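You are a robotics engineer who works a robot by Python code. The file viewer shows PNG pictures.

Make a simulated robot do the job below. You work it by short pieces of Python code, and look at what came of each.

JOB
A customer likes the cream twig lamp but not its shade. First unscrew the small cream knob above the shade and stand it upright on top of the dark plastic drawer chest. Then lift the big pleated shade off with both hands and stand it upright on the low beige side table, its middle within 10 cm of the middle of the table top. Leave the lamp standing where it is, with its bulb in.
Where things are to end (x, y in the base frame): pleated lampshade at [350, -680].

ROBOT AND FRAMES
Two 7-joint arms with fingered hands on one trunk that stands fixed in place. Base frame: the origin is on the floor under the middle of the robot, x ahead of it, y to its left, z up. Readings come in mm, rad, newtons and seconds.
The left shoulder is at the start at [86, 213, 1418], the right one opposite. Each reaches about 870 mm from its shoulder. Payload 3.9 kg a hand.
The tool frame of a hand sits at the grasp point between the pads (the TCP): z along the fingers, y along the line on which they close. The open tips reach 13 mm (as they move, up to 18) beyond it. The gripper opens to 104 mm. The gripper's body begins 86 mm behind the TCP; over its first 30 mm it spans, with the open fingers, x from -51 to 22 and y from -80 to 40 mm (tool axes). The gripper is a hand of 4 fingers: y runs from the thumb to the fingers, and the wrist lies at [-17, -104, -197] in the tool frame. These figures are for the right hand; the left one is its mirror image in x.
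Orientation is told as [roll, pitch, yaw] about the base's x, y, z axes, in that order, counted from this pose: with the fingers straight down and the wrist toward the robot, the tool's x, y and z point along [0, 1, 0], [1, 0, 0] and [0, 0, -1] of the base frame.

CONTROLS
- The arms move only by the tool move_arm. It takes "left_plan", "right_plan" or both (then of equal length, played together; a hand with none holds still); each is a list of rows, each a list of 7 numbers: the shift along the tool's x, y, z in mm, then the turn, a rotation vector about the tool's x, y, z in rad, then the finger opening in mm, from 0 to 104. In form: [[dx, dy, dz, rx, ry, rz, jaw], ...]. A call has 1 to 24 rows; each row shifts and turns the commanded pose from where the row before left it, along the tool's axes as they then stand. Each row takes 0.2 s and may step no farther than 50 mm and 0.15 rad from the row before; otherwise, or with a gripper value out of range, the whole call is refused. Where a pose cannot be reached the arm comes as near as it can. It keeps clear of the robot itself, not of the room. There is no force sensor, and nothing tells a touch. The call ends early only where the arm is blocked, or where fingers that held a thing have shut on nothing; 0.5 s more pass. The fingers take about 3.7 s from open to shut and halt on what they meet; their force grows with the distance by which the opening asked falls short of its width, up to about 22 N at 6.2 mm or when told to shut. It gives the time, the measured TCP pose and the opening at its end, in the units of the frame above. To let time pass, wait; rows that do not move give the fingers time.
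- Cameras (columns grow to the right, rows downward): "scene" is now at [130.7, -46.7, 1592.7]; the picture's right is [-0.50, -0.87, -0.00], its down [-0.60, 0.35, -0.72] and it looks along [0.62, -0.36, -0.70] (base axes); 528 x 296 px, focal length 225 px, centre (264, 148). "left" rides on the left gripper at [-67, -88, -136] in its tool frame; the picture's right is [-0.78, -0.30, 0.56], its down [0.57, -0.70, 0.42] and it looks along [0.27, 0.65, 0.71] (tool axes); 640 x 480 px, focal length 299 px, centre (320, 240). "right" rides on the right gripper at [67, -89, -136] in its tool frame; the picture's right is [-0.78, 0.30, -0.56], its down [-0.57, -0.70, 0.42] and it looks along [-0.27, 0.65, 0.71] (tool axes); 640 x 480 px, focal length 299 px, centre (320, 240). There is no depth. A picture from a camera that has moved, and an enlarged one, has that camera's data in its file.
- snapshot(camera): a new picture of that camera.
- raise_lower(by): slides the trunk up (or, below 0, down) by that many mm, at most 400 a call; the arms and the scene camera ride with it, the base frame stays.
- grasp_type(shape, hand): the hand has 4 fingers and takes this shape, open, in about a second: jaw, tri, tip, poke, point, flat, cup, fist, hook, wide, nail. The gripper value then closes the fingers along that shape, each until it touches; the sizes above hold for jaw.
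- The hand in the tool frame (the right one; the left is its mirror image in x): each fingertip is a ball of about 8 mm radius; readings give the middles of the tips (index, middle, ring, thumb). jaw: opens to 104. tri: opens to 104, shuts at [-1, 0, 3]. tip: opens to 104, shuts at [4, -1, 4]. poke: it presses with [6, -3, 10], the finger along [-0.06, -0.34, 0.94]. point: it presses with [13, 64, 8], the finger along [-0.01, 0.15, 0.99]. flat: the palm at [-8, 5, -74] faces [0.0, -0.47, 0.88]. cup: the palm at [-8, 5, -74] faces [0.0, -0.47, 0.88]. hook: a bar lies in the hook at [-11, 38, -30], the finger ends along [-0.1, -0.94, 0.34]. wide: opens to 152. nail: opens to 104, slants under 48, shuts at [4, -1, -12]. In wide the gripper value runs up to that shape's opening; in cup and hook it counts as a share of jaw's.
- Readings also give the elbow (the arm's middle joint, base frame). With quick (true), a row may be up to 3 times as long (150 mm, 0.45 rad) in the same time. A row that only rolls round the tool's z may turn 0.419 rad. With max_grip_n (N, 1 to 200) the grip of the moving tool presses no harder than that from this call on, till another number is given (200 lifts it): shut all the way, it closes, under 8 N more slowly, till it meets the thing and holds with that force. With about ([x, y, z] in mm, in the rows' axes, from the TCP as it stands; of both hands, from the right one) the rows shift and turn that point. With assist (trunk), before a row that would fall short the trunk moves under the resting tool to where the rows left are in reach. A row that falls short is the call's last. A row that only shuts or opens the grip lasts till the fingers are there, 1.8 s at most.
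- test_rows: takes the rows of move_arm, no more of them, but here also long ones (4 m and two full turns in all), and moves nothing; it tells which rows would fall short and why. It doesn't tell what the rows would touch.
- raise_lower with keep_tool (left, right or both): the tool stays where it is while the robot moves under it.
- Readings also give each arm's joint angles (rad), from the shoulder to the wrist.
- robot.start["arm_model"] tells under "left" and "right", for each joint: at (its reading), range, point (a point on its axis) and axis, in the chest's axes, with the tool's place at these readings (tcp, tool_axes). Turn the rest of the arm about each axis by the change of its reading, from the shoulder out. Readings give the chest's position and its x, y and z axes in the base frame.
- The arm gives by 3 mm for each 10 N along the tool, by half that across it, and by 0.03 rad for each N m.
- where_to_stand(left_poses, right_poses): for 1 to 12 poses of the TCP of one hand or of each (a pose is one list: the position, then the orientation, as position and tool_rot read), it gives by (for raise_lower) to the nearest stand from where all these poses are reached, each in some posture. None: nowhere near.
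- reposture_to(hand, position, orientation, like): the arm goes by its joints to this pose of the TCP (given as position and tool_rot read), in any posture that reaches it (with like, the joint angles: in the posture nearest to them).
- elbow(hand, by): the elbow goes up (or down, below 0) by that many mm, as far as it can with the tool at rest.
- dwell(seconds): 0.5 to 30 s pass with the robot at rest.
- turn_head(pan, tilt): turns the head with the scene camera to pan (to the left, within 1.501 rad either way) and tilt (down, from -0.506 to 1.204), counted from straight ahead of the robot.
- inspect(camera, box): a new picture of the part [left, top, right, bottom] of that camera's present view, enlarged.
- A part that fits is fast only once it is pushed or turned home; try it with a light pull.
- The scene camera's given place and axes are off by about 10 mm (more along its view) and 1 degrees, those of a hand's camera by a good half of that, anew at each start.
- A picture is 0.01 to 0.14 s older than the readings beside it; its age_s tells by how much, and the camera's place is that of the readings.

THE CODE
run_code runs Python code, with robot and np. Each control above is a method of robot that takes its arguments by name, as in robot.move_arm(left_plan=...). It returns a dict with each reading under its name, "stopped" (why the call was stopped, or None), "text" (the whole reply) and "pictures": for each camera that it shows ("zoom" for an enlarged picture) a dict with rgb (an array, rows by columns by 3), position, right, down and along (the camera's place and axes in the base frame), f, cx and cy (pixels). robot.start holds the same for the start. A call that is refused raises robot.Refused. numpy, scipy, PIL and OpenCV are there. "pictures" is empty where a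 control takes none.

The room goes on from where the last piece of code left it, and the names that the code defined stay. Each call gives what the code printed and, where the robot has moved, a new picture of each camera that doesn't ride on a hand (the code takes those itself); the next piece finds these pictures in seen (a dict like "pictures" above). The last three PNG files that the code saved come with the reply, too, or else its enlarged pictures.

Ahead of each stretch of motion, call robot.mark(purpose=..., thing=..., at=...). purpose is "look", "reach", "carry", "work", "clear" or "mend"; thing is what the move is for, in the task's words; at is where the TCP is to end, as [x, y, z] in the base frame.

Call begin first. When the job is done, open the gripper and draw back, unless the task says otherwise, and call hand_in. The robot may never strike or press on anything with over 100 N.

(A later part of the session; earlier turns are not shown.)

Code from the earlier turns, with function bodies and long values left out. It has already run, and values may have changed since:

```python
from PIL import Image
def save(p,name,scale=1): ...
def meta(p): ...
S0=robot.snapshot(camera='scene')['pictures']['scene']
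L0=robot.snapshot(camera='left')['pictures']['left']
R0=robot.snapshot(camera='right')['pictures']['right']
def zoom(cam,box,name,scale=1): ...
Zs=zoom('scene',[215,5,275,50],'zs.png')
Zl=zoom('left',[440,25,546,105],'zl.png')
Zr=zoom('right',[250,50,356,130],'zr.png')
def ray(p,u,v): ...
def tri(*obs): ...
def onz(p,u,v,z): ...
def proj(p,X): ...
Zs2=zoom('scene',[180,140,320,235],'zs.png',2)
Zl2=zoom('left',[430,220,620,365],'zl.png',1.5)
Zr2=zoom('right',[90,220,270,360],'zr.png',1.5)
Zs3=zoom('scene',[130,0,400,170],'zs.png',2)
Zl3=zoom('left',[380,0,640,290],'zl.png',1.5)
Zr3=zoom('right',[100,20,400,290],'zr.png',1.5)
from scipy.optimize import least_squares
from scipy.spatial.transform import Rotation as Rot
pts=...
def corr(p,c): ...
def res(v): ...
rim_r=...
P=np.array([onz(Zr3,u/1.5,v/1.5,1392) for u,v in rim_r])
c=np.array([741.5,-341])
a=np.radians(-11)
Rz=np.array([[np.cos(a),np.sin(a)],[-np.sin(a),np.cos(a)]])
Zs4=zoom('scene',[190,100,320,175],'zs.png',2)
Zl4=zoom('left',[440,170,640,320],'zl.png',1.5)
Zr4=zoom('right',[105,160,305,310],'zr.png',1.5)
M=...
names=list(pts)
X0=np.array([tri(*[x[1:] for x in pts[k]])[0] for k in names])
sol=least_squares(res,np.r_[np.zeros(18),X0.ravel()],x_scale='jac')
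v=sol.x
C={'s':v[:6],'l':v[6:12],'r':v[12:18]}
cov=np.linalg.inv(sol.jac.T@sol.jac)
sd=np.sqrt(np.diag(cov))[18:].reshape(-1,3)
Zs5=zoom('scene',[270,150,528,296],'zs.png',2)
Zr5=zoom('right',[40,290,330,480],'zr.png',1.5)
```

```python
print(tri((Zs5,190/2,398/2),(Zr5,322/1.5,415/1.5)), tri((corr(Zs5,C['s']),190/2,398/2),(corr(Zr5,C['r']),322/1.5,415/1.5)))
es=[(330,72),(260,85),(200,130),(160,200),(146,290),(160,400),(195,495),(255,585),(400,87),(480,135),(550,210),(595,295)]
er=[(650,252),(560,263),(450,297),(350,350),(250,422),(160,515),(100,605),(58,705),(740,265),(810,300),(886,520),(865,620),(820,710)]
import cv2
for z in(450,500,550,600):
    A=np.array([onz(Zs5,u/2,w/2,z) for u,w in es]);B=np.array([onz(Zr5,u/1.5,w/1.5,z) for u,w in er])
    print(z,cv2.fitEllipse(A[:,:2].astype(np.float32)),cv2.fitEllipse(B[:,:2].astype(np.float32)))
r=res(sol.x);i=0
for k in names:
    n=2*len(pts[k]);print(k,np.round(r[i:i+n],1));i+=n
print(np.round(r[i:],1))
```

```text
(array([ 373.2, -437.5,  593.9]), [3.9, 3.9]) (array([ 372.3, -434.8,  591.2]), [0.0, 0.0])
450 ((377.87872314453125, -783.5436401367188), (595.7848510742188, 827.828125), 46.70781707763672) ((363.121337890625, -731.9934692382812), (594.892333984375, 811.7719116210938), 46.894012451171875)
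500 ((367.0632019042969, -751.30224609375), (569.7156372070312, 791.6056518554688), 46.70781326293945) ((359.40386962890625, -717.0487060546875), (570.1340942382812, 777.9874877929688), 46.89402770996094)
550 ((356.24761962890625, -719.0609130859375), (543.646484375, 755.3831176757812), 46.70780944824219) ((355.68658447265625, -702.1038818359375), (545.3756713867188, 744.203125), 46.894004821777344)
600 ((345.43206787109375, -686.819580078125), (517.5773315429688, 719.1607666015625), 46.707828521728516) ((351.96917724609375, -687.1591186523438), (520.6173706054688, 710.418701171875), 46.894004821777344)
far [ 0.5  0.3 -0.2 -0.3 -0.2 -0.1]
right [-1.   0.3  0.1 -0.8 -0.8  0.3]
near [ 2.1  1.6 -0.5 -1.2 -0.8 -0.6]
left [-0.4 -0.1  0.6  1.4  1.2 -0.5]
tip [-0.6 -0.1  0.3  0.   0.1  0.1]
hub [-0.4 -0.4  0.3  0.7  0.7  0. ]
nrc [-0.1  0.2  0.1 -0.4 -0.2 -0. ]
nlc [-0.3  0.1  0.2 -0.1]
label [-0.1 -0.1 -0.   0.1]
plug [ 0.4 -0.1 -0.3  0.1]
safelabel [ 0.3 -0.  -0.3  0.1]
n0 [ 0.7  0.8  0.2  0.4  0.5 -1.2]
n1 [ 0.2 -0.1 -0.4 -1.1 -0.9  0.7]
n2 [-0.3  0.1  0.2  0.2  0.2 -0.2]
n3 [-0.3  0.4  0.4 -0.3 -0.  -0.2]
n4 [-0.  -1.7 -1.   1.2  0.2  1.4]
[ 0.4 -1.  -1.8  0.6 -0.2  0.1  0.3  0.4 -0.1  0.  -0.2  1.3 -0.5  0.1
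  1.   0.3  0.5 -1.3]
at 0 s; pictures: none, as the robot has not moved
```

```python
AM=robot.start['arm_model']
R00=np.array([[0,1,0],[1,0,0],[0,0,-1.]]).T
def rpy2R(r): return Rot.from_euler('xyz',r).as_matrix()@R00
def R2rpy(R): return Rot.from_matrix(R@R00.T).as_euler('xyz')
def rod(a,t):
    K=np.array([[0,-a[2],a[1]],[a[2],0,-a[0]],[-a[1],a[0],0]]);return np.eye(3)+np.sin(t)*K+(1-np.cos(t))*K@K
MD={h:dict(at=np.array(AM[h]['at']),pt=np.array(AM[h]['point']),ax=np.array(AM[h]['axis'])/np.linalg.norm(AM[h]['axis'],axis=1)[:,None],rg=np.array(AM[h]['range']),tcp=np.array(AM[h]['tcp']),ta=np.array(AM[h]['tool_axes']).T) for h in AM}
def fk(h,q,cz=1385.8):
    m=MD[h];R=np.eye(3);t=np.array([0.8,-0.3,cz]);P=[];A=[]
    for i in range(7):
        P.append(R@m['pt'][i]+t);A.append(R@m['ax'][i])
        Ri=rod(m['ax'][i],q[i]-m['at'][i]);t=t+R@(m['pt'][i]-Ri@m['pt'][i]);R=R@Ri
    return R@m['tcp']+t,R@m['ta'],np.array(P),np.array(A)
def ik(h,p,R,q0,cz=1385.8,it=80,mar=0.04):
    q=np.array(q0,float);rg=MD[h]['rg']
    for _ in range(it):
        x,Rx,P,A=fk(h,q,cz)
        e=np.r_[(p-x),200*Rot.from_matrix(R@Rx.T).as_rotvec()]
        if np.linalg.norm(e)<0.2:break
        J=np.vstack([np.cross(A,x-P).T,200*A.T])
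        for k in range(3):
            dq=J.T@np.linalg.solve(J@J.T+100*np.eye(6),e)
            bad=((q<=rg[:,0]+mar+1e-6)&(dq<0))|((q>=rg[:,1]-mar-1e-6)&(dq>0))
            if not bad.any():break
            J[:,bad]=0
        dq*=min(1,0.3/(np.abs(dq).max()+1e-9));q=np.clip(q+dq,rg[:,0]+mar,rg[:,1]-mar)
    return q,np.linalg.norm(e)
K=np.array([747,-342,1415.])
import time
for cz in(1385.8,1485):
  q,e=ik('right',K,rpy2R([0,0,-0.3]),MD['right']['at'],cz);q0=q
  for sgn in(1,-1):
    q=q0
    for d in range(0,110,15):
        y=-20+sgn*d
        q,e=ik('right',K,rpy2R([0,0,np.radians(y)]),q,cz);print(cz,y,np.round(q,2),round(e,1))
        if e>3:break
t=time.time()
print(robot.where_to_stand(right_poses=[[*K,0,0,np.radians(y)] for y in(-70,-20,30)])['text'],time.time()-t)
print(robot.where_to_stand(right_poses=[[*K,0,0,np.radians(y)] for y in(-80,-20,40)]))
print(robot.where_to_stand(right_poses=[[*K,0,0,np.radians(y)] for y in(-90,-20,50)]))
```

```text
1385.8 -20 [ 1.47  0.94 -0.81  1.08  1.   -1.53  0.69] 0.2
1385.8 -5 [ 1.45  0.96 -0.76  1.06  1.12 -1.46  0.41] 0.0
1385.8 10 [ 1.47  0.95 -0.72  0.96  1.26 -1.44  0.09] 0.0
1385.8 25 [ 1.55  0.89 -0.7   0.74  1.39 -1.46 -0.28] 0.1
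1385.8 40 [ 1.78  0.72 -0.84  0.22  1.57 -1.52 -0.77] 10.9
1385.8 -20 [ 1.47  0.94 -0.81  1.08  1.   -1.53  0.69] 0.2
1385.8 -35 [ 1.51  0.89 -0.87  1.03  0.9  -1.62  0.93] 0.2
1385.8 -50 [ 1.56  0.8  -0.93  0.91  0.82 -1.71  1.13] 0.2
1385.8 -65 [ 1.66  0.67 -1.01  0.66  0.78 -1.77  1.29] 0.1
1385.8 -80 [ 1.85  0.42 -1.89  0.16  1.55 -1.68  1.39] 9.2
1485 -20 [ 1.24  1.   -0.82  1.27  0.96 -1.4   0.81] 0.0
1485 -5 [ 1.22  1.03 -0.78  1.26  1.1  -1.31  0.51] 0.0
1485 10 [ 1.23  1.02 -0.74  1.18  1.26 -1.27  0.18] 0.0
1485 25 [ 1.28  0.98 -0.7   1.03  1.42 -1.3  -0.19] 0.0
1485 40 [ 1.38  0.89 -0.69  0.76  1.54 -1.4  -0.58] 0.1
1485 55 [ 1.62  0.69 -0.71  0.21  1.57 -1.54 -1.07] 13.3
1485 -20 [ 1.24  1.   -0.82  1.27  0.96 -1.4   0.81] 0.0
1485 -35 [ 1.28  0.94 -0.87  1.23  0.86 -1.52  1.06] 0.2
1485 -50 [ 1.34  0.86 -0.92  1.13  0.79 -1.64  1.27] 0.1
1485 -65 [ 1.41  0.76 -0.96  0.96  0.75 -1.75  1.46] 0.2
1485 -80 [ 1.51  0.61 -1.02  0.66  0.74 -1.81  1.59] 0.1
1485 -95 [ 1.71  0.36 -1.88  0.14  1.54 -1.71  1.68] 11.1
by: None 0.13139081001281738
{'stopped': None, 'text': 'by: None', 'by': None, 'pictures': {}}
{'stopped': None, 'text': 'by: None', 'by': None, 'pictures': {}}
at 0 s; pictures: scene
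```

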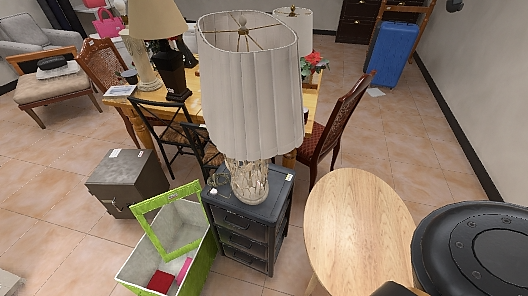

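```python
for y in range(-90,61,10):
    print(y,robot.where_to_stand(right_poses=[[*K,0,0,np.radians(y)]])['by'],end='; ')
print()
ST=dict(robot.start)
def pose(h,st=None):
    st=st or ST
    return np.array(st[h+'_position']),rpy2R(st[h+'_tool_rot'])
def rel(a,b,jaw):
    return [*map(float,a[1].T@(b[0]-a[0])),*map(float,Rot.from_matrix(a[1].T@b[1]).as_rotvec()),float(jaw)]
def rows_from(a,seq):
    out=[]
    for p,R,j in seq:
        out.append(rel(a,(p,R),j));a=(p,R)
    return out
Y=lambda d:rpy2R([0,0,np.radians(d)])
seq=[(K+[0,0,70],Y(-50),60),(K,Y(-65),60)]+[(K,Y(y),60) for y in range(-50,61,10)]
r=robot.test_rows(right_plan=rows_from(pose('right'),seq));print(r)
```

```text
-90 None; -80 None; -70 None; -60 100.0; -50 100.0; -40 100.0; -30 100.0; -20 100.0; -10 100.0; 0 100.0; 10 100.0; 20 100.0; 30 None; 40 None; 50 None; 60 None; 
{'stopped': None, 'text': 'right hand would fall short: row 12, 13, 14 (row 12: the arm is stretched; short by 1.0 mm and 0.105 rad; no clear posture reaches the last pose from here; it does with the tool turned by [-0.262, -0.454, 0.0] rad about the base axes; with assist the robot looks for a place from which the rows are in reach)\nright fingertips at the last pose, as now bent (base frame): [[766.0, -285.0, 1412.0], [786.0, -296.0, 1411.0], [807.0, -308.0, 1415.0], [717.0, -394.0, 1414.0]]', 'right hand would fall short': 'row 12, 13, 14 (row 12: the arm is stretched; short by 1.0 mm and 0.105 rad; no clear posture reaches the last pose from here; it does with the tool turned by [-0.262, -0.454, 0.0] rad about the base axes; with assist the robot looks for a place from which the rows are in reach)', 'right fingertips at the last pose, as now bent (base frame)': [[766.0, -285.0, 1412.0], [786.0, -296.0, 1411.0], [807.0, -308.0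, 1415.0], [717.0, -394.0, 1414.0]], 'pictures': {}}
at 0 s; pictures: scene
```

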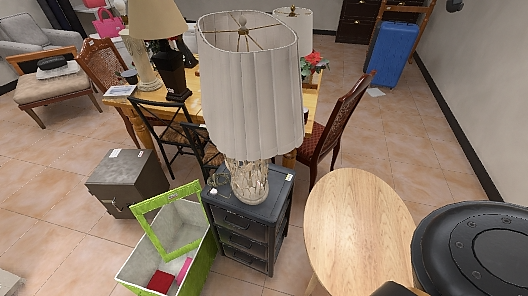

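```python
def upd(r,show=True):
    global ST
    ST={**ST,**{k:v for k,v in r.items() if k!='pictures'}}
    if show: print({k:r.get(k) for k in('stopped','t','left_position','left_tool_rot','left_grip_width','right_position','right_tool_rot','right_grip_width','chest position')})
    return r
robot.mark(purpose='reach',thing='small cream knob',at=[747,-342,1415])
r=upd(robot.raise_lower(by=100))
r=upd(robot.grasp_type(shape='tri',hand='right'));print(r['text'])
S1=robot.snapshot(camera='scene')['pictures']['scene'];L1=robot.snapshot(camera='left')['pictures']['left'];R1=robot.snapshot(camera='right')['pictures']['right']
def zoomat(cam,X,half,name,scale=1):
    p=robot.snapshot(camera=cam)['pictures'][cam];u,w=proj(p,X);H,W=p['rgb'].shape[:2];hv=half*H/W
    u=np.clip(u,half,W-half);w=np.clip(w,hv,H-hv)
    q=robot.inspect(camera=cam,box=[int(u-half),int(w-hv),int(u+half),int(w+hv)])['pictures']['zoom']
    if name: save(q,name,scale)
    return q
A1s=zoomat('scene',K,44,'zs.png',2);A1l=zoomat('left',K,53,'zl.png');A1r=zoomat('right',K,53,'zr.png')
```

```text
{'stopped': None, 't': 1.8, 'left_position': [436.0, -40.1, 1713.0], 'left_tool_rot': [0.0, -0.001, 0.0], 'left_grip_width': 103.7, 'right_position': [363.2, -440.0, 1612.7], 'right_tool_rot': [-0.003, -0.001, 0.0], 'right_grip_width': 103.6, 'chest position': [0.1, 0.8, 1486.8]}
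{'stopped': None, 't': 2.7, 'left_position': [435.8, -41.3, 1714.1], 'left_tool_rot': [0.0, -0.001, 0.0], 'left_grip_width': 103.7, 'right_position': [363.0, -439.8, 1612.7], 'right_tool_rot': [-0.002, -0.001, 0.0], 'right_grip_width': 104.0, 'chest position': [0.3, 0.3, 1486.8]}
t: 2.7
left_position: [435.8, -41.3, 1714.1]
left_tool_rot: [0.0, -0.001, 0.0]
left_grip_width: 103.7
left_shape: jaw
left_fingertips: [[-12.2, 58.9, 3.1], [12.1, 60.6, 4.1], [34.8, 60.0, -0.1], [0.2, -59.5, 1.3]]
left_joint angles: [2.22, 0.782, -0.969, 1.628, 1.695, -1.944, 1.381]
left_elbow: [292.2, 267.0, 1717.5]
right_position: [363.0, -439.8, 1612.7]
right_tool_rot: [-0.002, -0.001, 0.0]
right_grip_width: 104.0
right_shape: tri
right_fingertips: [[11.7, 59.9, 2.3], [-11.3, 60.5, 4.3], [-30.0, -6.7, -48.2], [0.2, -60.0, 1.5]]
right_joint angles: [1.26, 2.485, -0.66, 2.025, 2.279, -1.377, 0.178]
right_elbow: [-46.0, -432.2, 1639.9]
trunk travel left (down, up): [-940.0, 0.0]
chest position: [0.3, 0.3, 1486.8]
chest axes: [[1.0, 0.0, -0.0002], [0.0, 1.0, 0.0002], [0.0002, -0.0002, 1.0]]
head pan, tilt: [-0.524, 0.768]
at 3 s; pictures: scene, zs.png, zl.png, zr.png
```

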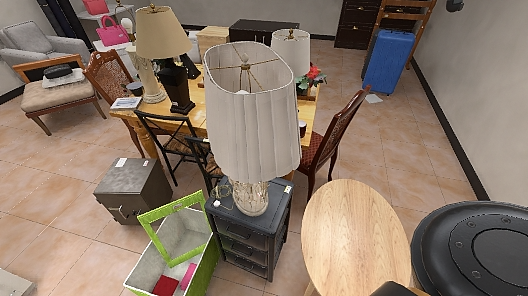

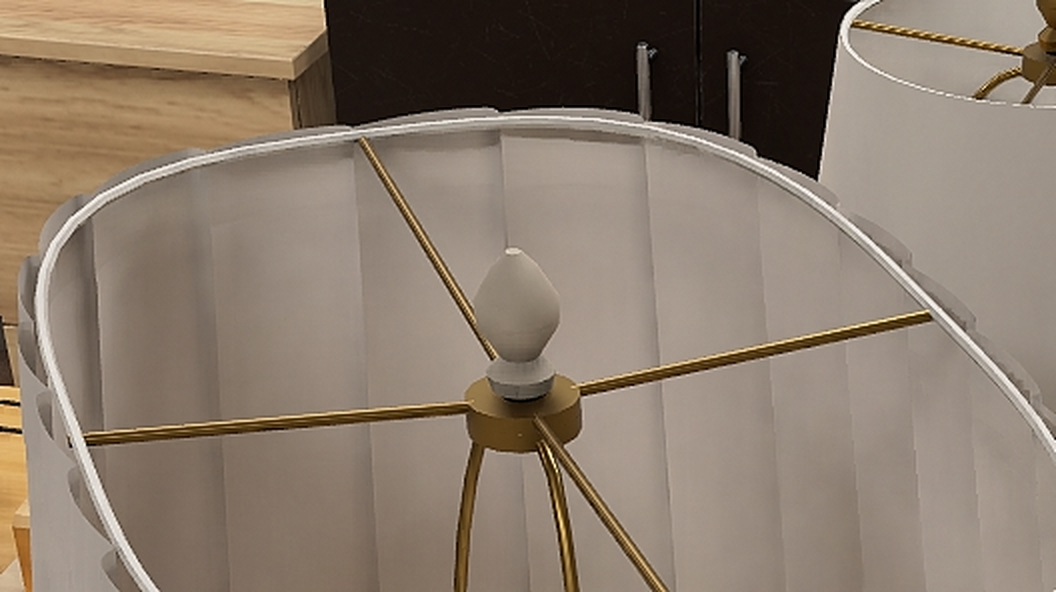

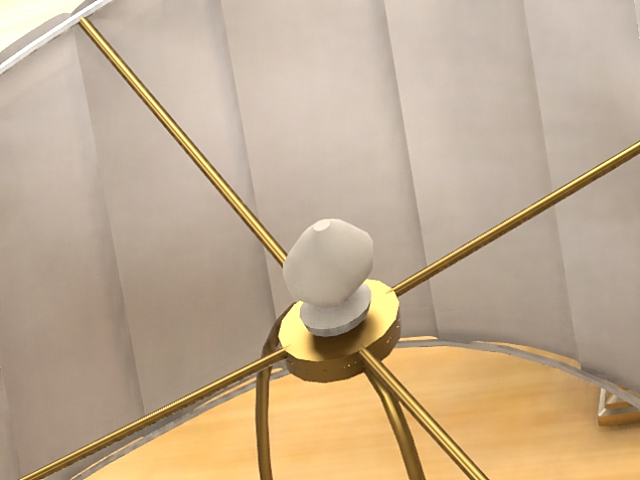

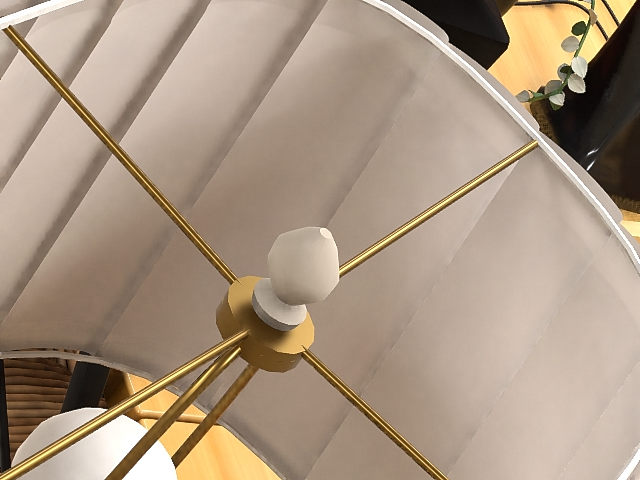

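```python
def cor(p,c):
    B=np.array([p['right'],p['down'],p['along']]).T;q=dict(p)
    q['position']=np.array(p['position'])+B@c[:3];B2=B@Rot.from_rotvec(c[3:6]).as_matrix()
    q['right'],q['down'],q['along']=B2.T
    return q
pts['tip']+=[('s',A1s,513/2,251/2),('l',A1l,321.5,226),('r',A1r,325.5,233)]
pts['hub']+=[('s',A1s,522/2,396/2),('l',A1l,339,320),('r',A1r,271,315)]
pts['far']+=[('s',A1s,361/2,137/2),('l',A1l,80,17),('r',A1r,539,142)]
pts['left']+=[('s',A1s,80/2,441/2),('r',A1r,5,26)]
pts['right']+=[('s',A1s,936/2,315/2)]
FIX=[]  # (cam,pic,u,v,X,sigma_px)
def bundle(show=None):
    global CC,XX
    names=list(pts);X0=np.array([tri(*[x[1:] for x in pts[k]])[0] for k in names])
    key=lambda c,p:(c,)+tuple(np.round(p['position'],1))
    sts=sorted({key(o[0],o[1]) for k in names for o in pts[k]});si={k:i for i,k in enumerate(sts)};ns=len(sts)
    def res(v):
        C={'s':v[:6],'l':v[6:12],'r':v[12:18]};N=v[18:18+6*ns].reshape(-1,6);X=v[18+6*ns:].reshape(-1,3);r=[]
        for k,x in zip(names,X):
            for c,p,u,w in pts[k]:
                s=max(0.8,p['f']/1200)*(3 if k in('near','left','right','far','n0','n1','n2','n3','n4','plug') else 1)
                r+=list((proj(cor(p,C[c]+N[si[key(c,p)]]),x)-[u,w])/s)
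        for c,p,u,w,x,s in FIX: r+=list((proj(cor(p,C[c]),x)-[u,w])/s)
        r+=list(C['s']/[6,6,10,.011,.011,.011])+list(C['l']/[3.5,3.5,5,.006,.006,.006])+list(C['r']/[3.5,3.5,5,.006,.006,.006])+list((N/[.6,.6,.6,.001,.001,.001]).ravel())
        return np.array(r)
    sol=least_squares(res,np.r_[np.zeros(18+6*ns),X0.ravel()],x_scale='jac',method='lm')
    v=sol.x;CC={'s':v[:6],'l':v[6:12],'r':v[12:18]};print({k:np.round(c,4).tolist() for k,c in CC.items()},sol.cost)
    sd=np.sqrt(np.diag(np.linalg.inv(sol.jac.T@sol.jac)))[18+6*ns:].reshape(-1,3);XX=dict(zip(names,v[18+6*ns:].reshape(-1,3)))
    for k,s in zip(names,sd):
        if show is None or k in show: print(k,np.round(XX[k],1),np.round(s,1))
bundle()
def path(a,way,step=40,rs=0.13):
    # a=(p,R,jaw); way=list of (p,R,jaw); straight pieces
    out=[]
    for b in way:
        rv=Rot.from_matrix(a[1].T@b[1]).as_rotvec();n=max(1,int(np.ceil(max(np.linalg.norm(b[0]-a[0])/step,np.linalg.norm(rv)/rs))))
        for i in range(1,n+1):
            s=i/n;out.append((a[0]+(b[0]-a[0])*s,a[1]@Rot.from_rotvec(rv*s).as_matrix(),b[2]))
        a=b
    return out
K=XX['tip']+[0,0,-10]
seq=path((*pose('right'),104),[(K+[0,0,50],Y(-70),50)],step=35)
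print(len(seq),robot.test_rows(right_plan=rows_from(pose('right'),seq+[(K,Y(-80),50)]+[(K,Y(y),50) for y in(-50,-20,10,30,40,45)]))['text'])
```

```text
{'s': [4.1474, 1.4063, 14.7061, 0.0023, -0.0022, 0.0039], 'l': [0.7733, 1.2411, 1.6533, -0.0013, -0.0002, -0.0056], 'r': [0.8093, -2.4375, -4.7749, -0.0041, -0.0002, 0.0046]} 9.152847184079803
far [ 922.2 -375.8 1390.9] [7.7 4.1 5.1]
right [ 721.3 -450.2 1392.2] [6.4 4.5 4.9]
near [ 571.2 -306.4 1393.1] [4.4 3.2 4.4]
left [ 764.8 -230.5 1392.4] [5.9 3.4 4.6]
tip [ 745.4 -340.8 1422.6] [5.1 3.3 4. ]
hub [ 744.5 -340.7 1386.5] [5.2 3.4 4.2]
nrc [ 534.6 -324.2  702.1] [ 6.2  4.7 14.5]
nlc [ 804.1 -115.   705.9] [ 9.2  5.  14.4]
label [ 683.4 -511.1  705.4] [ 8.2  6.6 15.2]
plug [ 784.  -157.9  711.5] [11.8  5.3 20.6]
safelabel [1562.6  143.2  434.2] [34.7 11.2 33.1]
n0 [ 502.4 -370.8 1126.7] [4.5 3.8 6.7]
n1 [ 503.7 -310.5 1127.7] [4.4 3.5 6.6]
n2 [ 514.3 -260.2 1127.6] [4.5 3.4 6.5]
n3 [ 527.6 -224.6 1128.7] [4.5 3.4 6.5]
n4 [ 547.9 -199.6 1130.9] [4.7 3.4 6.5]
13 every row is in reach
right fingertips at the last pose, as now bent (base frame): [[778.0, -290.0, 1411.0], [795.0, -306.0, 1410.0], [761.0, -367.0, 1462.0], [702.0, -383.0, 1413.0]]
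at 3 s; pictures: scene
```

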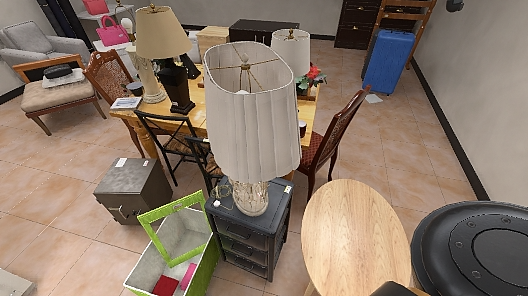

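```python
CMD={'left':pose('left'),'right':pose('right')}
def go(right=None,left=None,show=True,**kw):
    n=len(right or left);r=None
    for i in range(0,n,24):
        a={}
        if right:a['right_plan']=rows_from(CMD['right'],right[i:i+24])
        if left:a['left_plan']=rows_from(CMD['left'],left[i:i+24])
        r=upd(robot.move_arm(**a,**kw),show)
        if right:CMD['right']=right[i:i+24][-1][:2]
        if left:CMD['left']=left[i:i+24][-1][:2]
        if r['stopped']:
            print(r['text']);break
    for h in('left','right'):
        if (h=='left' and left) or (h=='right' and right):
            p,R=pose(h);print(h,'err',np.round(p-CMD[h][0],1),np.round(Rot.from_matrix(R@CMD[h][1].T).as_rotvec(),3))
    return r
robot.mark(purpose='reach',thing='small cream knob',at=K.tolist())
r=go(right=seq);print(r['text'])
A2s=zoomat('scene',K+[0,0,20],44,'zs.png',2);A2l=zoomat('left',K+[0,0,20],53,'zl.png',1.5);R2=robot.snapshot(camera='right')['pictures']['right'];save(R2,'zr.png',1.5)
```

```text
{'stopped': None, 't': 5.8, 'left_position': [438.7, -39.3, 1713.4], 'left_tool_rot': [-0.002, 0.001, 0.001], 'left_grip_width': 103.7, 'right_position': [747.5, -337.5, 1463.4], 'right_tool_rot': [-0.01, 0.0, -1.217], 'right_grip_width': 50.7, 'chest position': [2.4, 1.1, 1486.5]}
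right err [2.1 3.3 0.8] [-0.003  0.009  0.005]
t: 5.8
left_position: [438.7, -39.3, 1713.4]
left_tool_rot: [-0.002, 0.001, 0.001]
left_grip_width: 103.7
left_shape: jaw
left_fingertips: [[-12.2, 58.9, 3.1], [12.1, 60.6, 4.1], [34.8, 60.0, -0.1], [0.2, -59.5, 1.3]]
left_joint angles: [2.22, 0.78, -0.969, 1.628, 1.695, -1.944, 1.382]
left_elbow: [291.1, 269.3, 1718.4]
right_position: [747.5, -337.5, 1463.4]
right_tool_rot: [-0.01, 0.0, -1.217]
right_grip_width: 50.7
right_shape: tri
right_fingertips: [[9.7, 33.6, 4.1], [-11.4, 32.8, 4.3], [-30.1, -7.2, -54.3], [-0.1, -34.3, 3.4]]
right_joint angles: [1.585, 0.721, -1.122, 0.789, 0.878, -1.78, 1.468]
right_elbow: [364.3, -304.2, 1548.7]
right joints allow a turn about the tool's z of: [0.175, -1.92]
trunk travel left (down, up): [-940.0, 0.0]
chest position: [2.4, 1.1, 1486.5]
chest axes: [[1.0, 0.0003, -0.0014], [-0.0003, 1.0, -0.0015], [0.0014, 0.0015, 1.0]]
head pan, tilt: [-0.524, 0.768]
at 6 s; pictures: scene, zs.png, zl.png, zr.png
```

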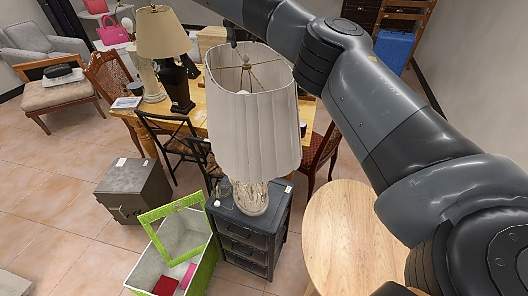

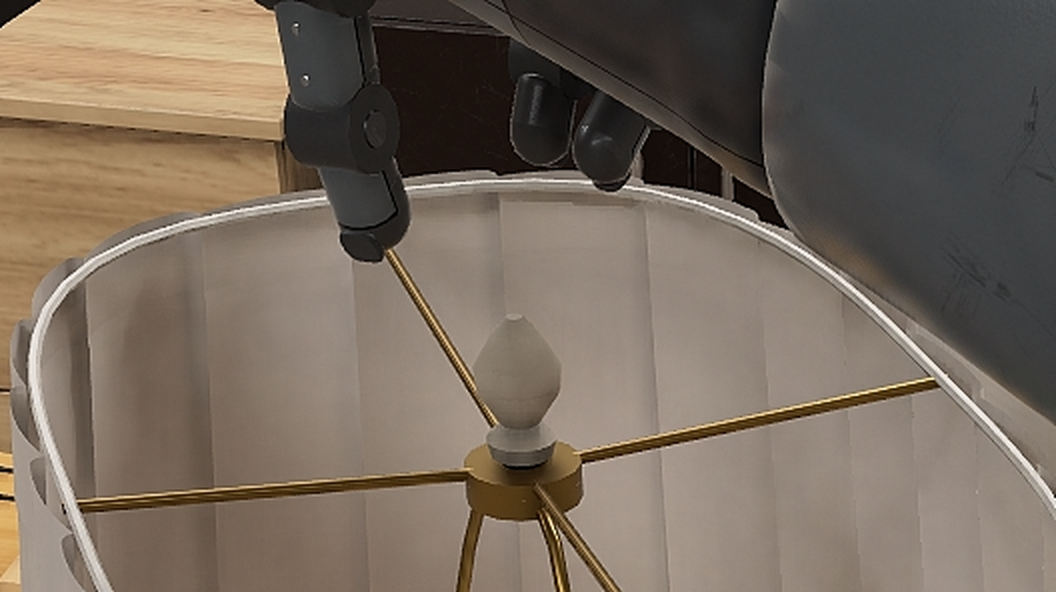

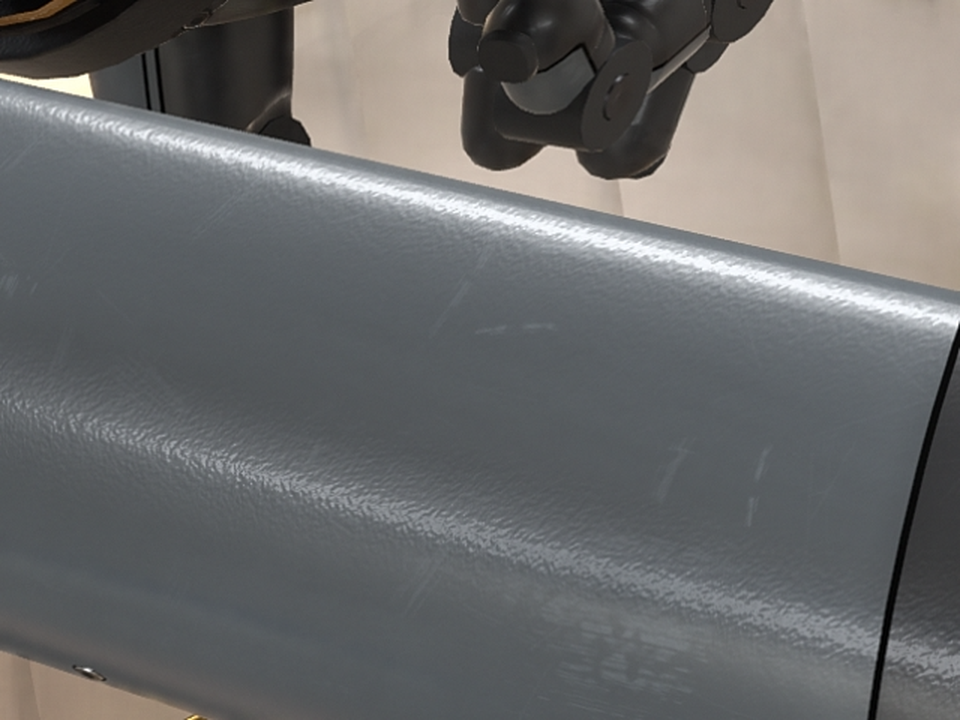

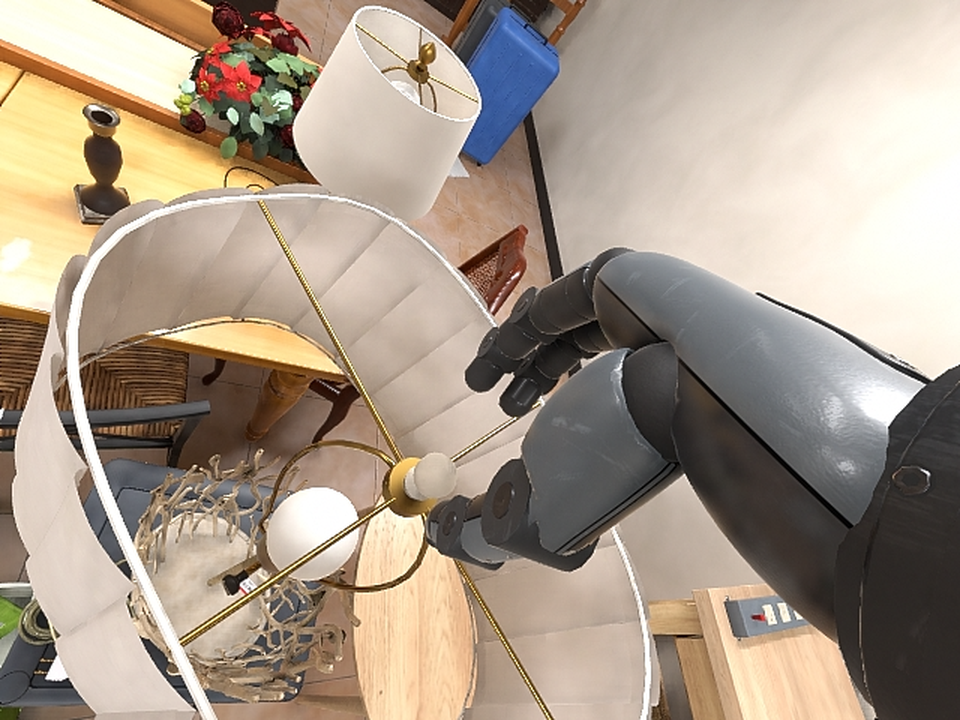

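```python
from PIL import ImageDraw
def tips(h):
    p,R=pose(h);return np.array([p+R@np.array(t) for t in ST[h+'_fingertips']])
def overlay(p,c,X,name,scale=1.5,rad=None):
    im=Image.fromarray(np.asarray(p['rgb']).astype(np.uint8));im=im.resize((int(im.width*scale),int(im.height*scale)),Image.LANCZOS);d=ImageDraw.Draw(im)
    q=cor(p,CC[c])
    for i,x in enumerate(X):
        u,w=proj(q,x)*scale;r=3 if rad is None or not rad[i] else rad[i]*q['f']*scale/((np.array(x)-q['position'])@q['along'])
        d.ellipse([u-r,w-r,u+r,w+r],outline=(255,0,0))
    im.save(name)
A2r=zoomat('right',K+[0,0,10],80,None)
T2=tips('right')
overlay(A2r,'r',[*T2,XX['tip'],XX['hub']],'zr.png',1.5,[8]*4+[0,0])
overlay(A2s,'s',[*T2,XX['tip'],XX['hub']],'zs.png',2,[8]*4+[0,0])
```

```text
at 6 s; pictures: zr.png, zs.png
```

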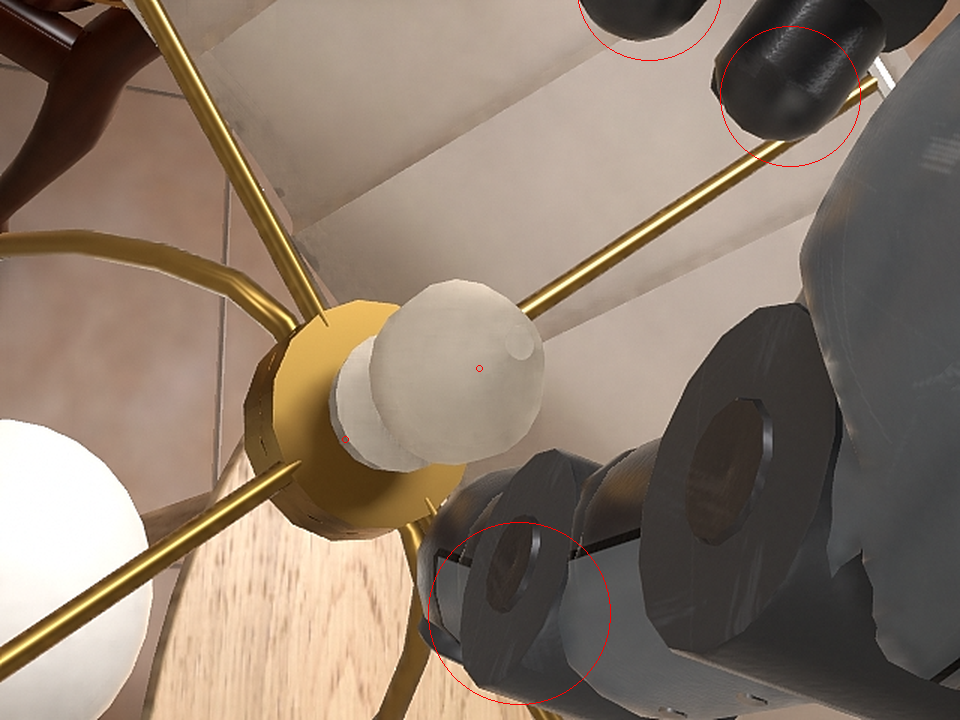

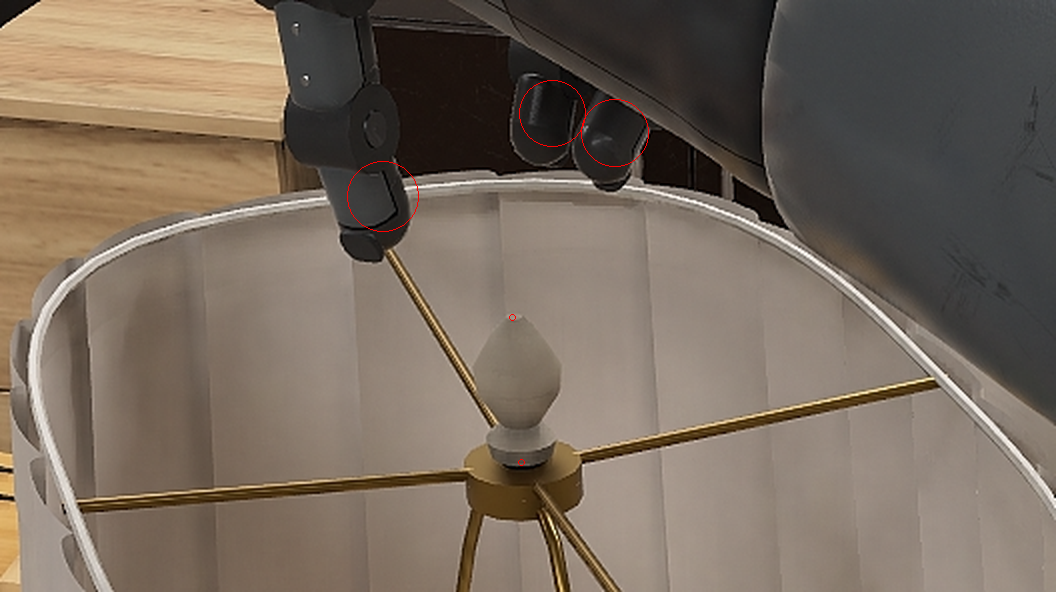

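```python
FIX+=[('s',A2s,542/2,133/2,T2[0],3),('s',A2s,604/2,152/2,T2[1],3),('s',A2s,375/2,219/2,T2[3],3),('r',A2r,785/1.5,74/1.5,T2[1],5)]
pts['tip']+=[('s',A2s,514.5/2,317/2),('r',A2r,518/1.5,343/1.5)]
pts['hub']+=[('s',A2s,523/2,463/2),('r',A2r,374/1.5,413/1.5)]
pts['far']+=[('r',R2,259/1.5,199/1.5)]
pts['left']+=[('r',R2,177/1.5,645/1.5),('s',A2s,74/2,506/2)]
pts['right']+=[('r',A2r,882/1.5,78/1.5),('s',A2s,940/2,381/2)]
bundle()
overlay(A2r,'r',[*T2,XX['tip'],XX['hub'],XX['tip']-[0,0,14]],'zr.png',1.5,[8]*4+[0,0,11])
overlay(A2s,'s',[*T2,XX['tip'],XX['hub'],XX['tip']-[0,0,14]],'zs.png',2,[8]*4+[0,0,11])
overlay(Zs,'s',[XX['tip']-[0,0,d] for d in range(0,41,5)],'zs2.png',2.5)
```

```text
{'s': [5.522, 1.4374, 13.0631, 0.0067, -0.002, 0.0073], 'l': [1.3884, 1.6111, -1.8261, 0.0036, -0.0017, -0.005], 'r': [0.7419, -0.2065, -7.8554, -0.0017, 0.0042, 0.0083]} 13.672865455886782
far [ 920.1 -378.2 1395.9] [2.7 1.6 2. ]
right [ 720.7 -453.6 1396. ] [1.1 1.2 1.3]
near [ 569.3 -307.9 1396.5] [2.3 1.4 2.3]
left [ 764.8 -232.6 1396. ] [1.6 1.2 1.4]
tip [ 743.  -342.7 1427. ] [0.9 0.9 0.9]
hub [ 743.  -342.8 1390.4] [0.9 0.9 0.9]
nrc [ 536.2 -325.7  706.1] [ 3.2  2.7 10. ]
nlc [ 805.9 -117.3  711.1] [ 5.8  3.  10.2]
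label [ 684.5 -512.9  709.8] [ 4.8  3.9 10.5]
plug [ 785.6 -160.1  716.7] [ 9.6  3.5 17.8]
safelabel [1564.9  138.6  444. ] [29.8  8.3 28.3]
n0 [ 501.8 -372.1 1130. ] [2.  1.8 3.9]
n1 [ 503.3 -311.8 1131. ] [2.  1.7 3.8]
n2 [ 513.9 -261.6 1131. ] [2.1 1.6 3.8]
n3 [ 527.3 -226.1 1132.1] [2.1 1.7 3.7]
n4 [ 547.6 -201.1 1134.4] [2.2 1.7 3.7]
at 6 s; pictures: zr.png, zs.png, zs2.png
```

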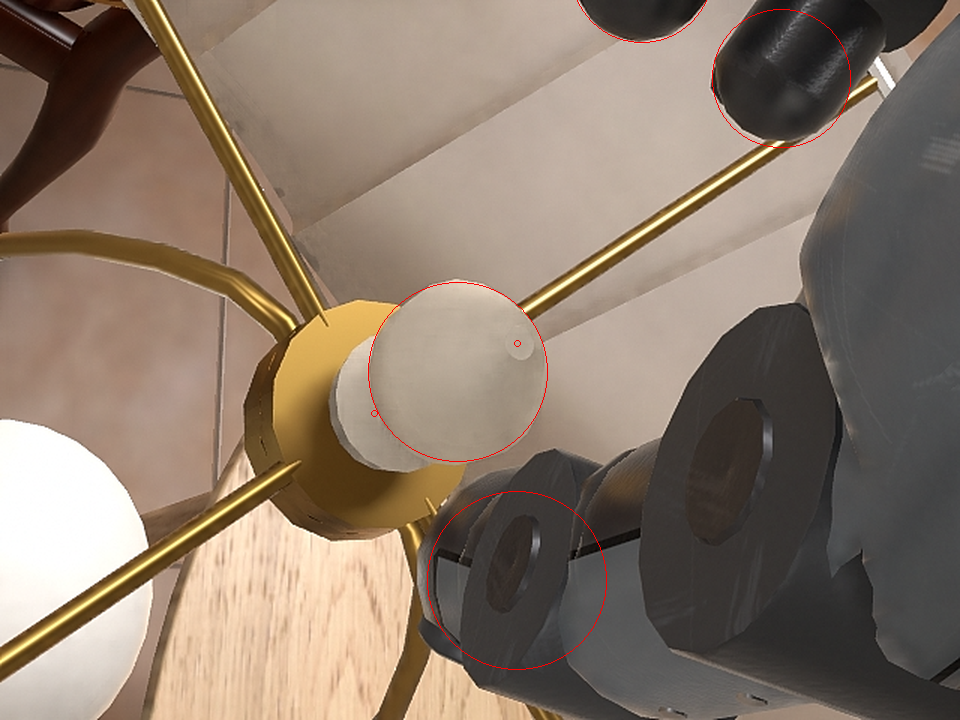

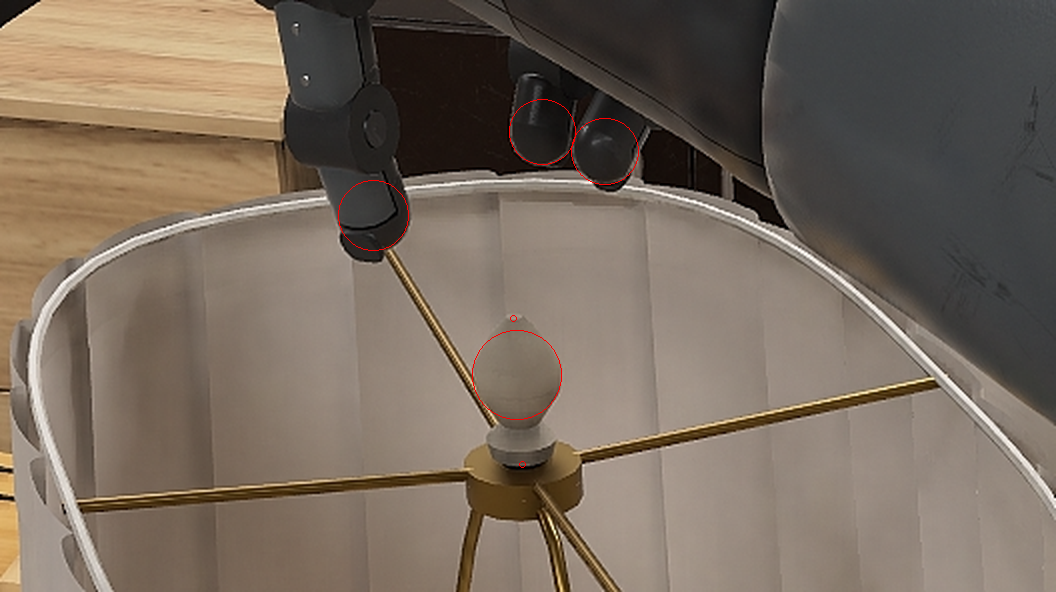

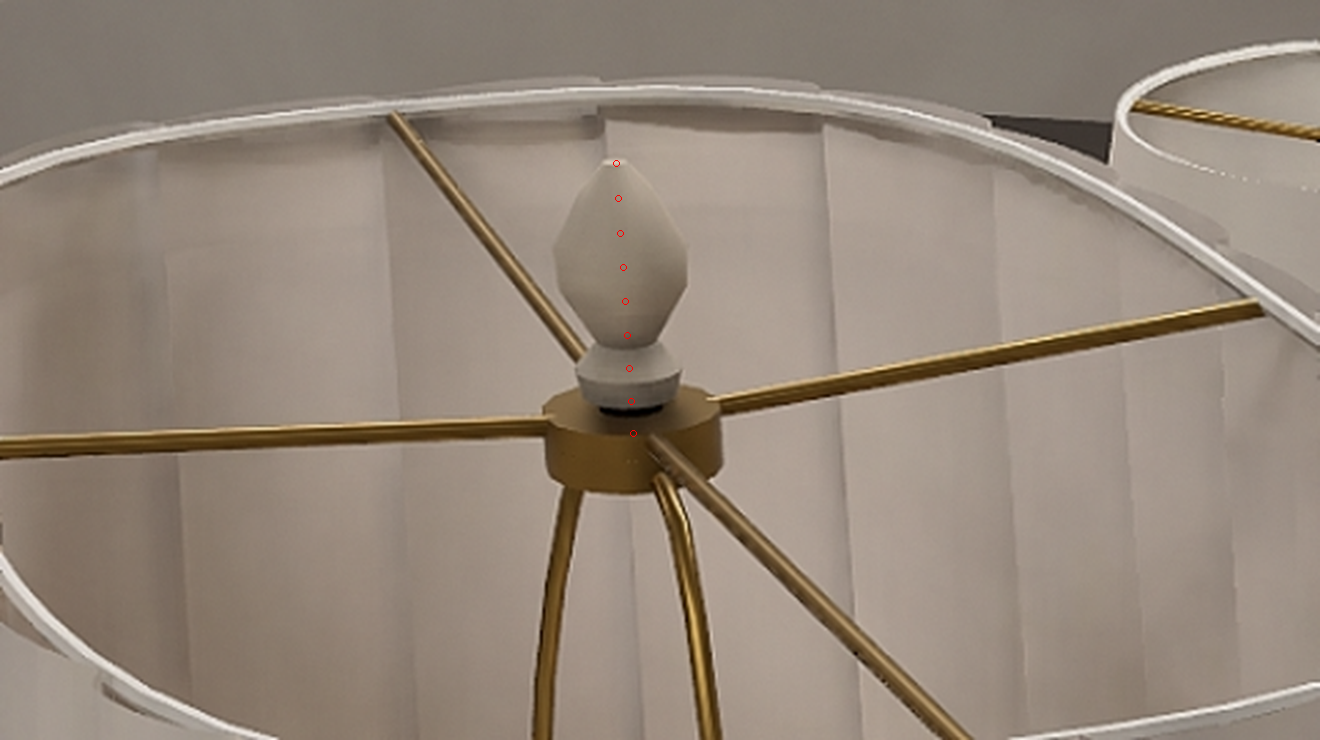

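```python
KB=np.array([743.0,-342.7,1412.5]);OFF=np.array([-1.3,0.8,4.0])
def kp(y,dz=0,j=36): 
    R=Y(y);return (KB+[0,0,dz]-R@OFF,R,j)
CMD['right']=pose('right')
seq=[kp(-72,30),kp(-74,15),kp(-75,5),kp(-75,0)]
r=go(right=seq);print(r['right_fingertips'],r.get("right joints allow a turn about the tool's z of"))
def look(tag=None,dz=0):
    s=zoomat('scene',KB,44,None);q=zoomat('right',KB-[0,0,5],70,None);T=tips('right')
    overlay(q,'r',[*T[[0,1,3]],KB+[0,0,14.5+dz],XX['hub']],'zr.png',1.5,[8]*3+[0,0]);overlay(s,'s',[*T[[0,1,3]],KB+[0,0,14.5+dz],XX['hub']],'zs.png',2,[8]*3+[0,0])
    return s,q
A3s,A3r=look()
```

```text
{'stopped': None, 't': 7.0, 'left_position': [436.6, -42.7, 1713.4], 'left_tool_rot': [0.0, -0.001, 0.0], 'left_grip_width': 103.7, 'right_position': [741.6, -345.0, 1417.2], 'right_tool_rot': [0.009, -0.001, -1.314], 'right_grip_width': 34.6, 'chest position': [0.5, -0.1, 1486.7]}
right err [-2.4 -3.4  0.7] [ 0.001 -0.009 -0.005]
[[8.7, 25.1, 4.0], [-11.1, 25.7, 4.4], [-30.1, -7.2, -54.3], [-0.3, -27.2, 2.8]] [0.175, -2.094]
at 7 s; pictures: scene, zr.png, zs.png
```

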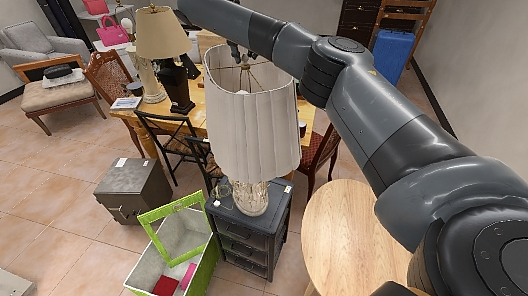

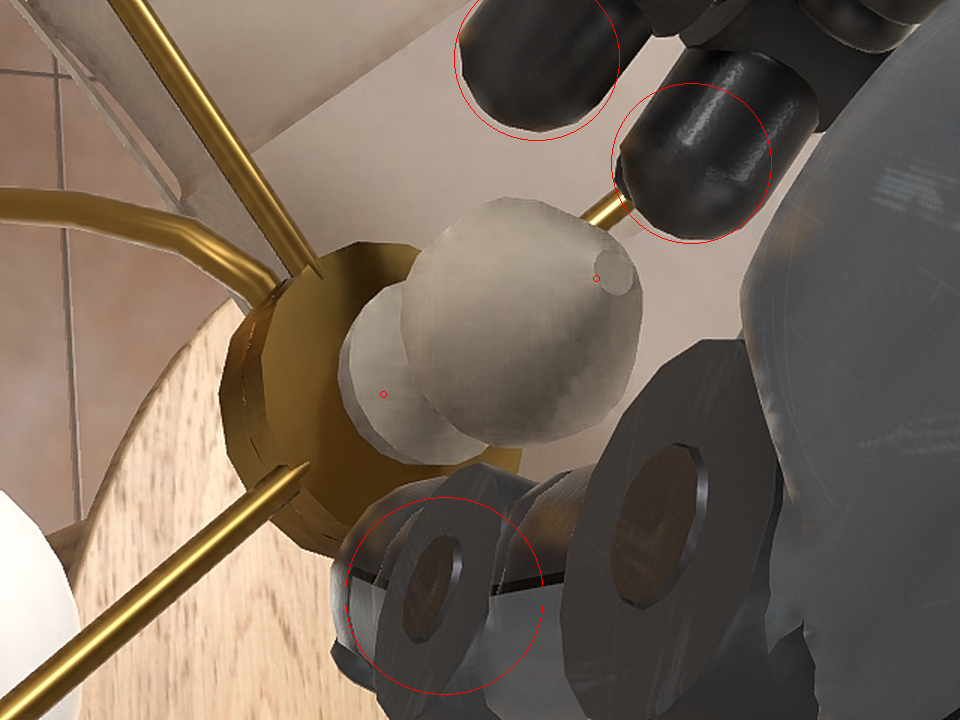

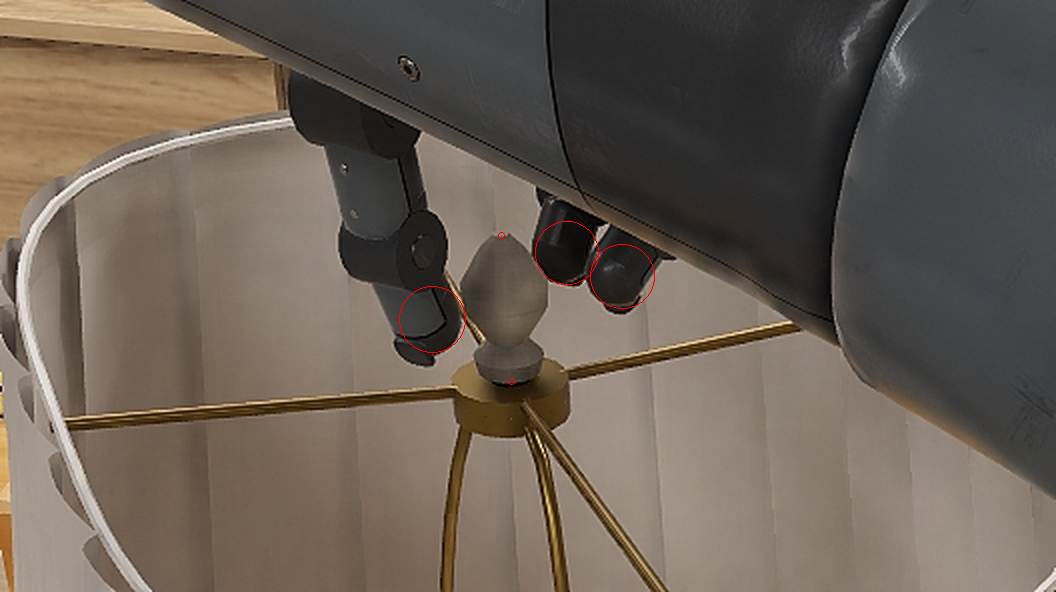

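```python
r=robot.snapshot(camera='right');print(r['text'],list(r))
def campose(h,p):
    # tool pose from hand camera data
    B=np.array([p['right'],p['down'],p['along']]).T;R=B@HB[h].T
    return np.array(p['position'])-R@HP[h],R
HB={};HP={}
for h,p in(('left',L0),('right',R0)):
    x,R=pose(h,robot.start);HB[h]=R.T@np.array([p['right'],p['down'],p['along']]).T;HP[h]=R.T@(np.array(p['position'])-x)
for n,p in(('R1',R1),('A1r',A1r),('R2',R2),('A2r',A2r),('A3r',A3r),('now',r['pictures']['right'])):
    x,R=campose('right',p);print(n,np.round(x,1),np.round(R2rpy(R),3))
print(A1s['position'],A2s['position'],A3s['position'])
A4s,A4r=look();print(A4s['position'])
```

```text
taken ['stopped', 'text', 'taken', 'pictures']
R1 [ 362.6 -439.5 1613.5] [-0.002  0.001 -0.   ]
A1r [ 362.6 -439.5 1613.5] [-0.002  0.001 -0.   ]
R2 [ 747.8 -337.3 1462.6] [-9.000e-03  1.000e-03 -1.222e+00]
A2r [ 747.8 -337.3 1462.6] [-9.000e-03  1.000e-03 -1.222e+00]
A3r [ 741.9 -344.3 1417.3] [ 0.007 -0.002 -1.315]
now [ 741.9 -344.3 1417.3] [ 0.007 -0.002 -1.315]
[ 130.9  -46.9 1692.3] [ 132.7  -44.1 1692.4] [ 130.9  -46.8 1692.5]
[ 130.9  -46.8 1692.5]
at 7 s; pictures: zr.png, zs.png
```

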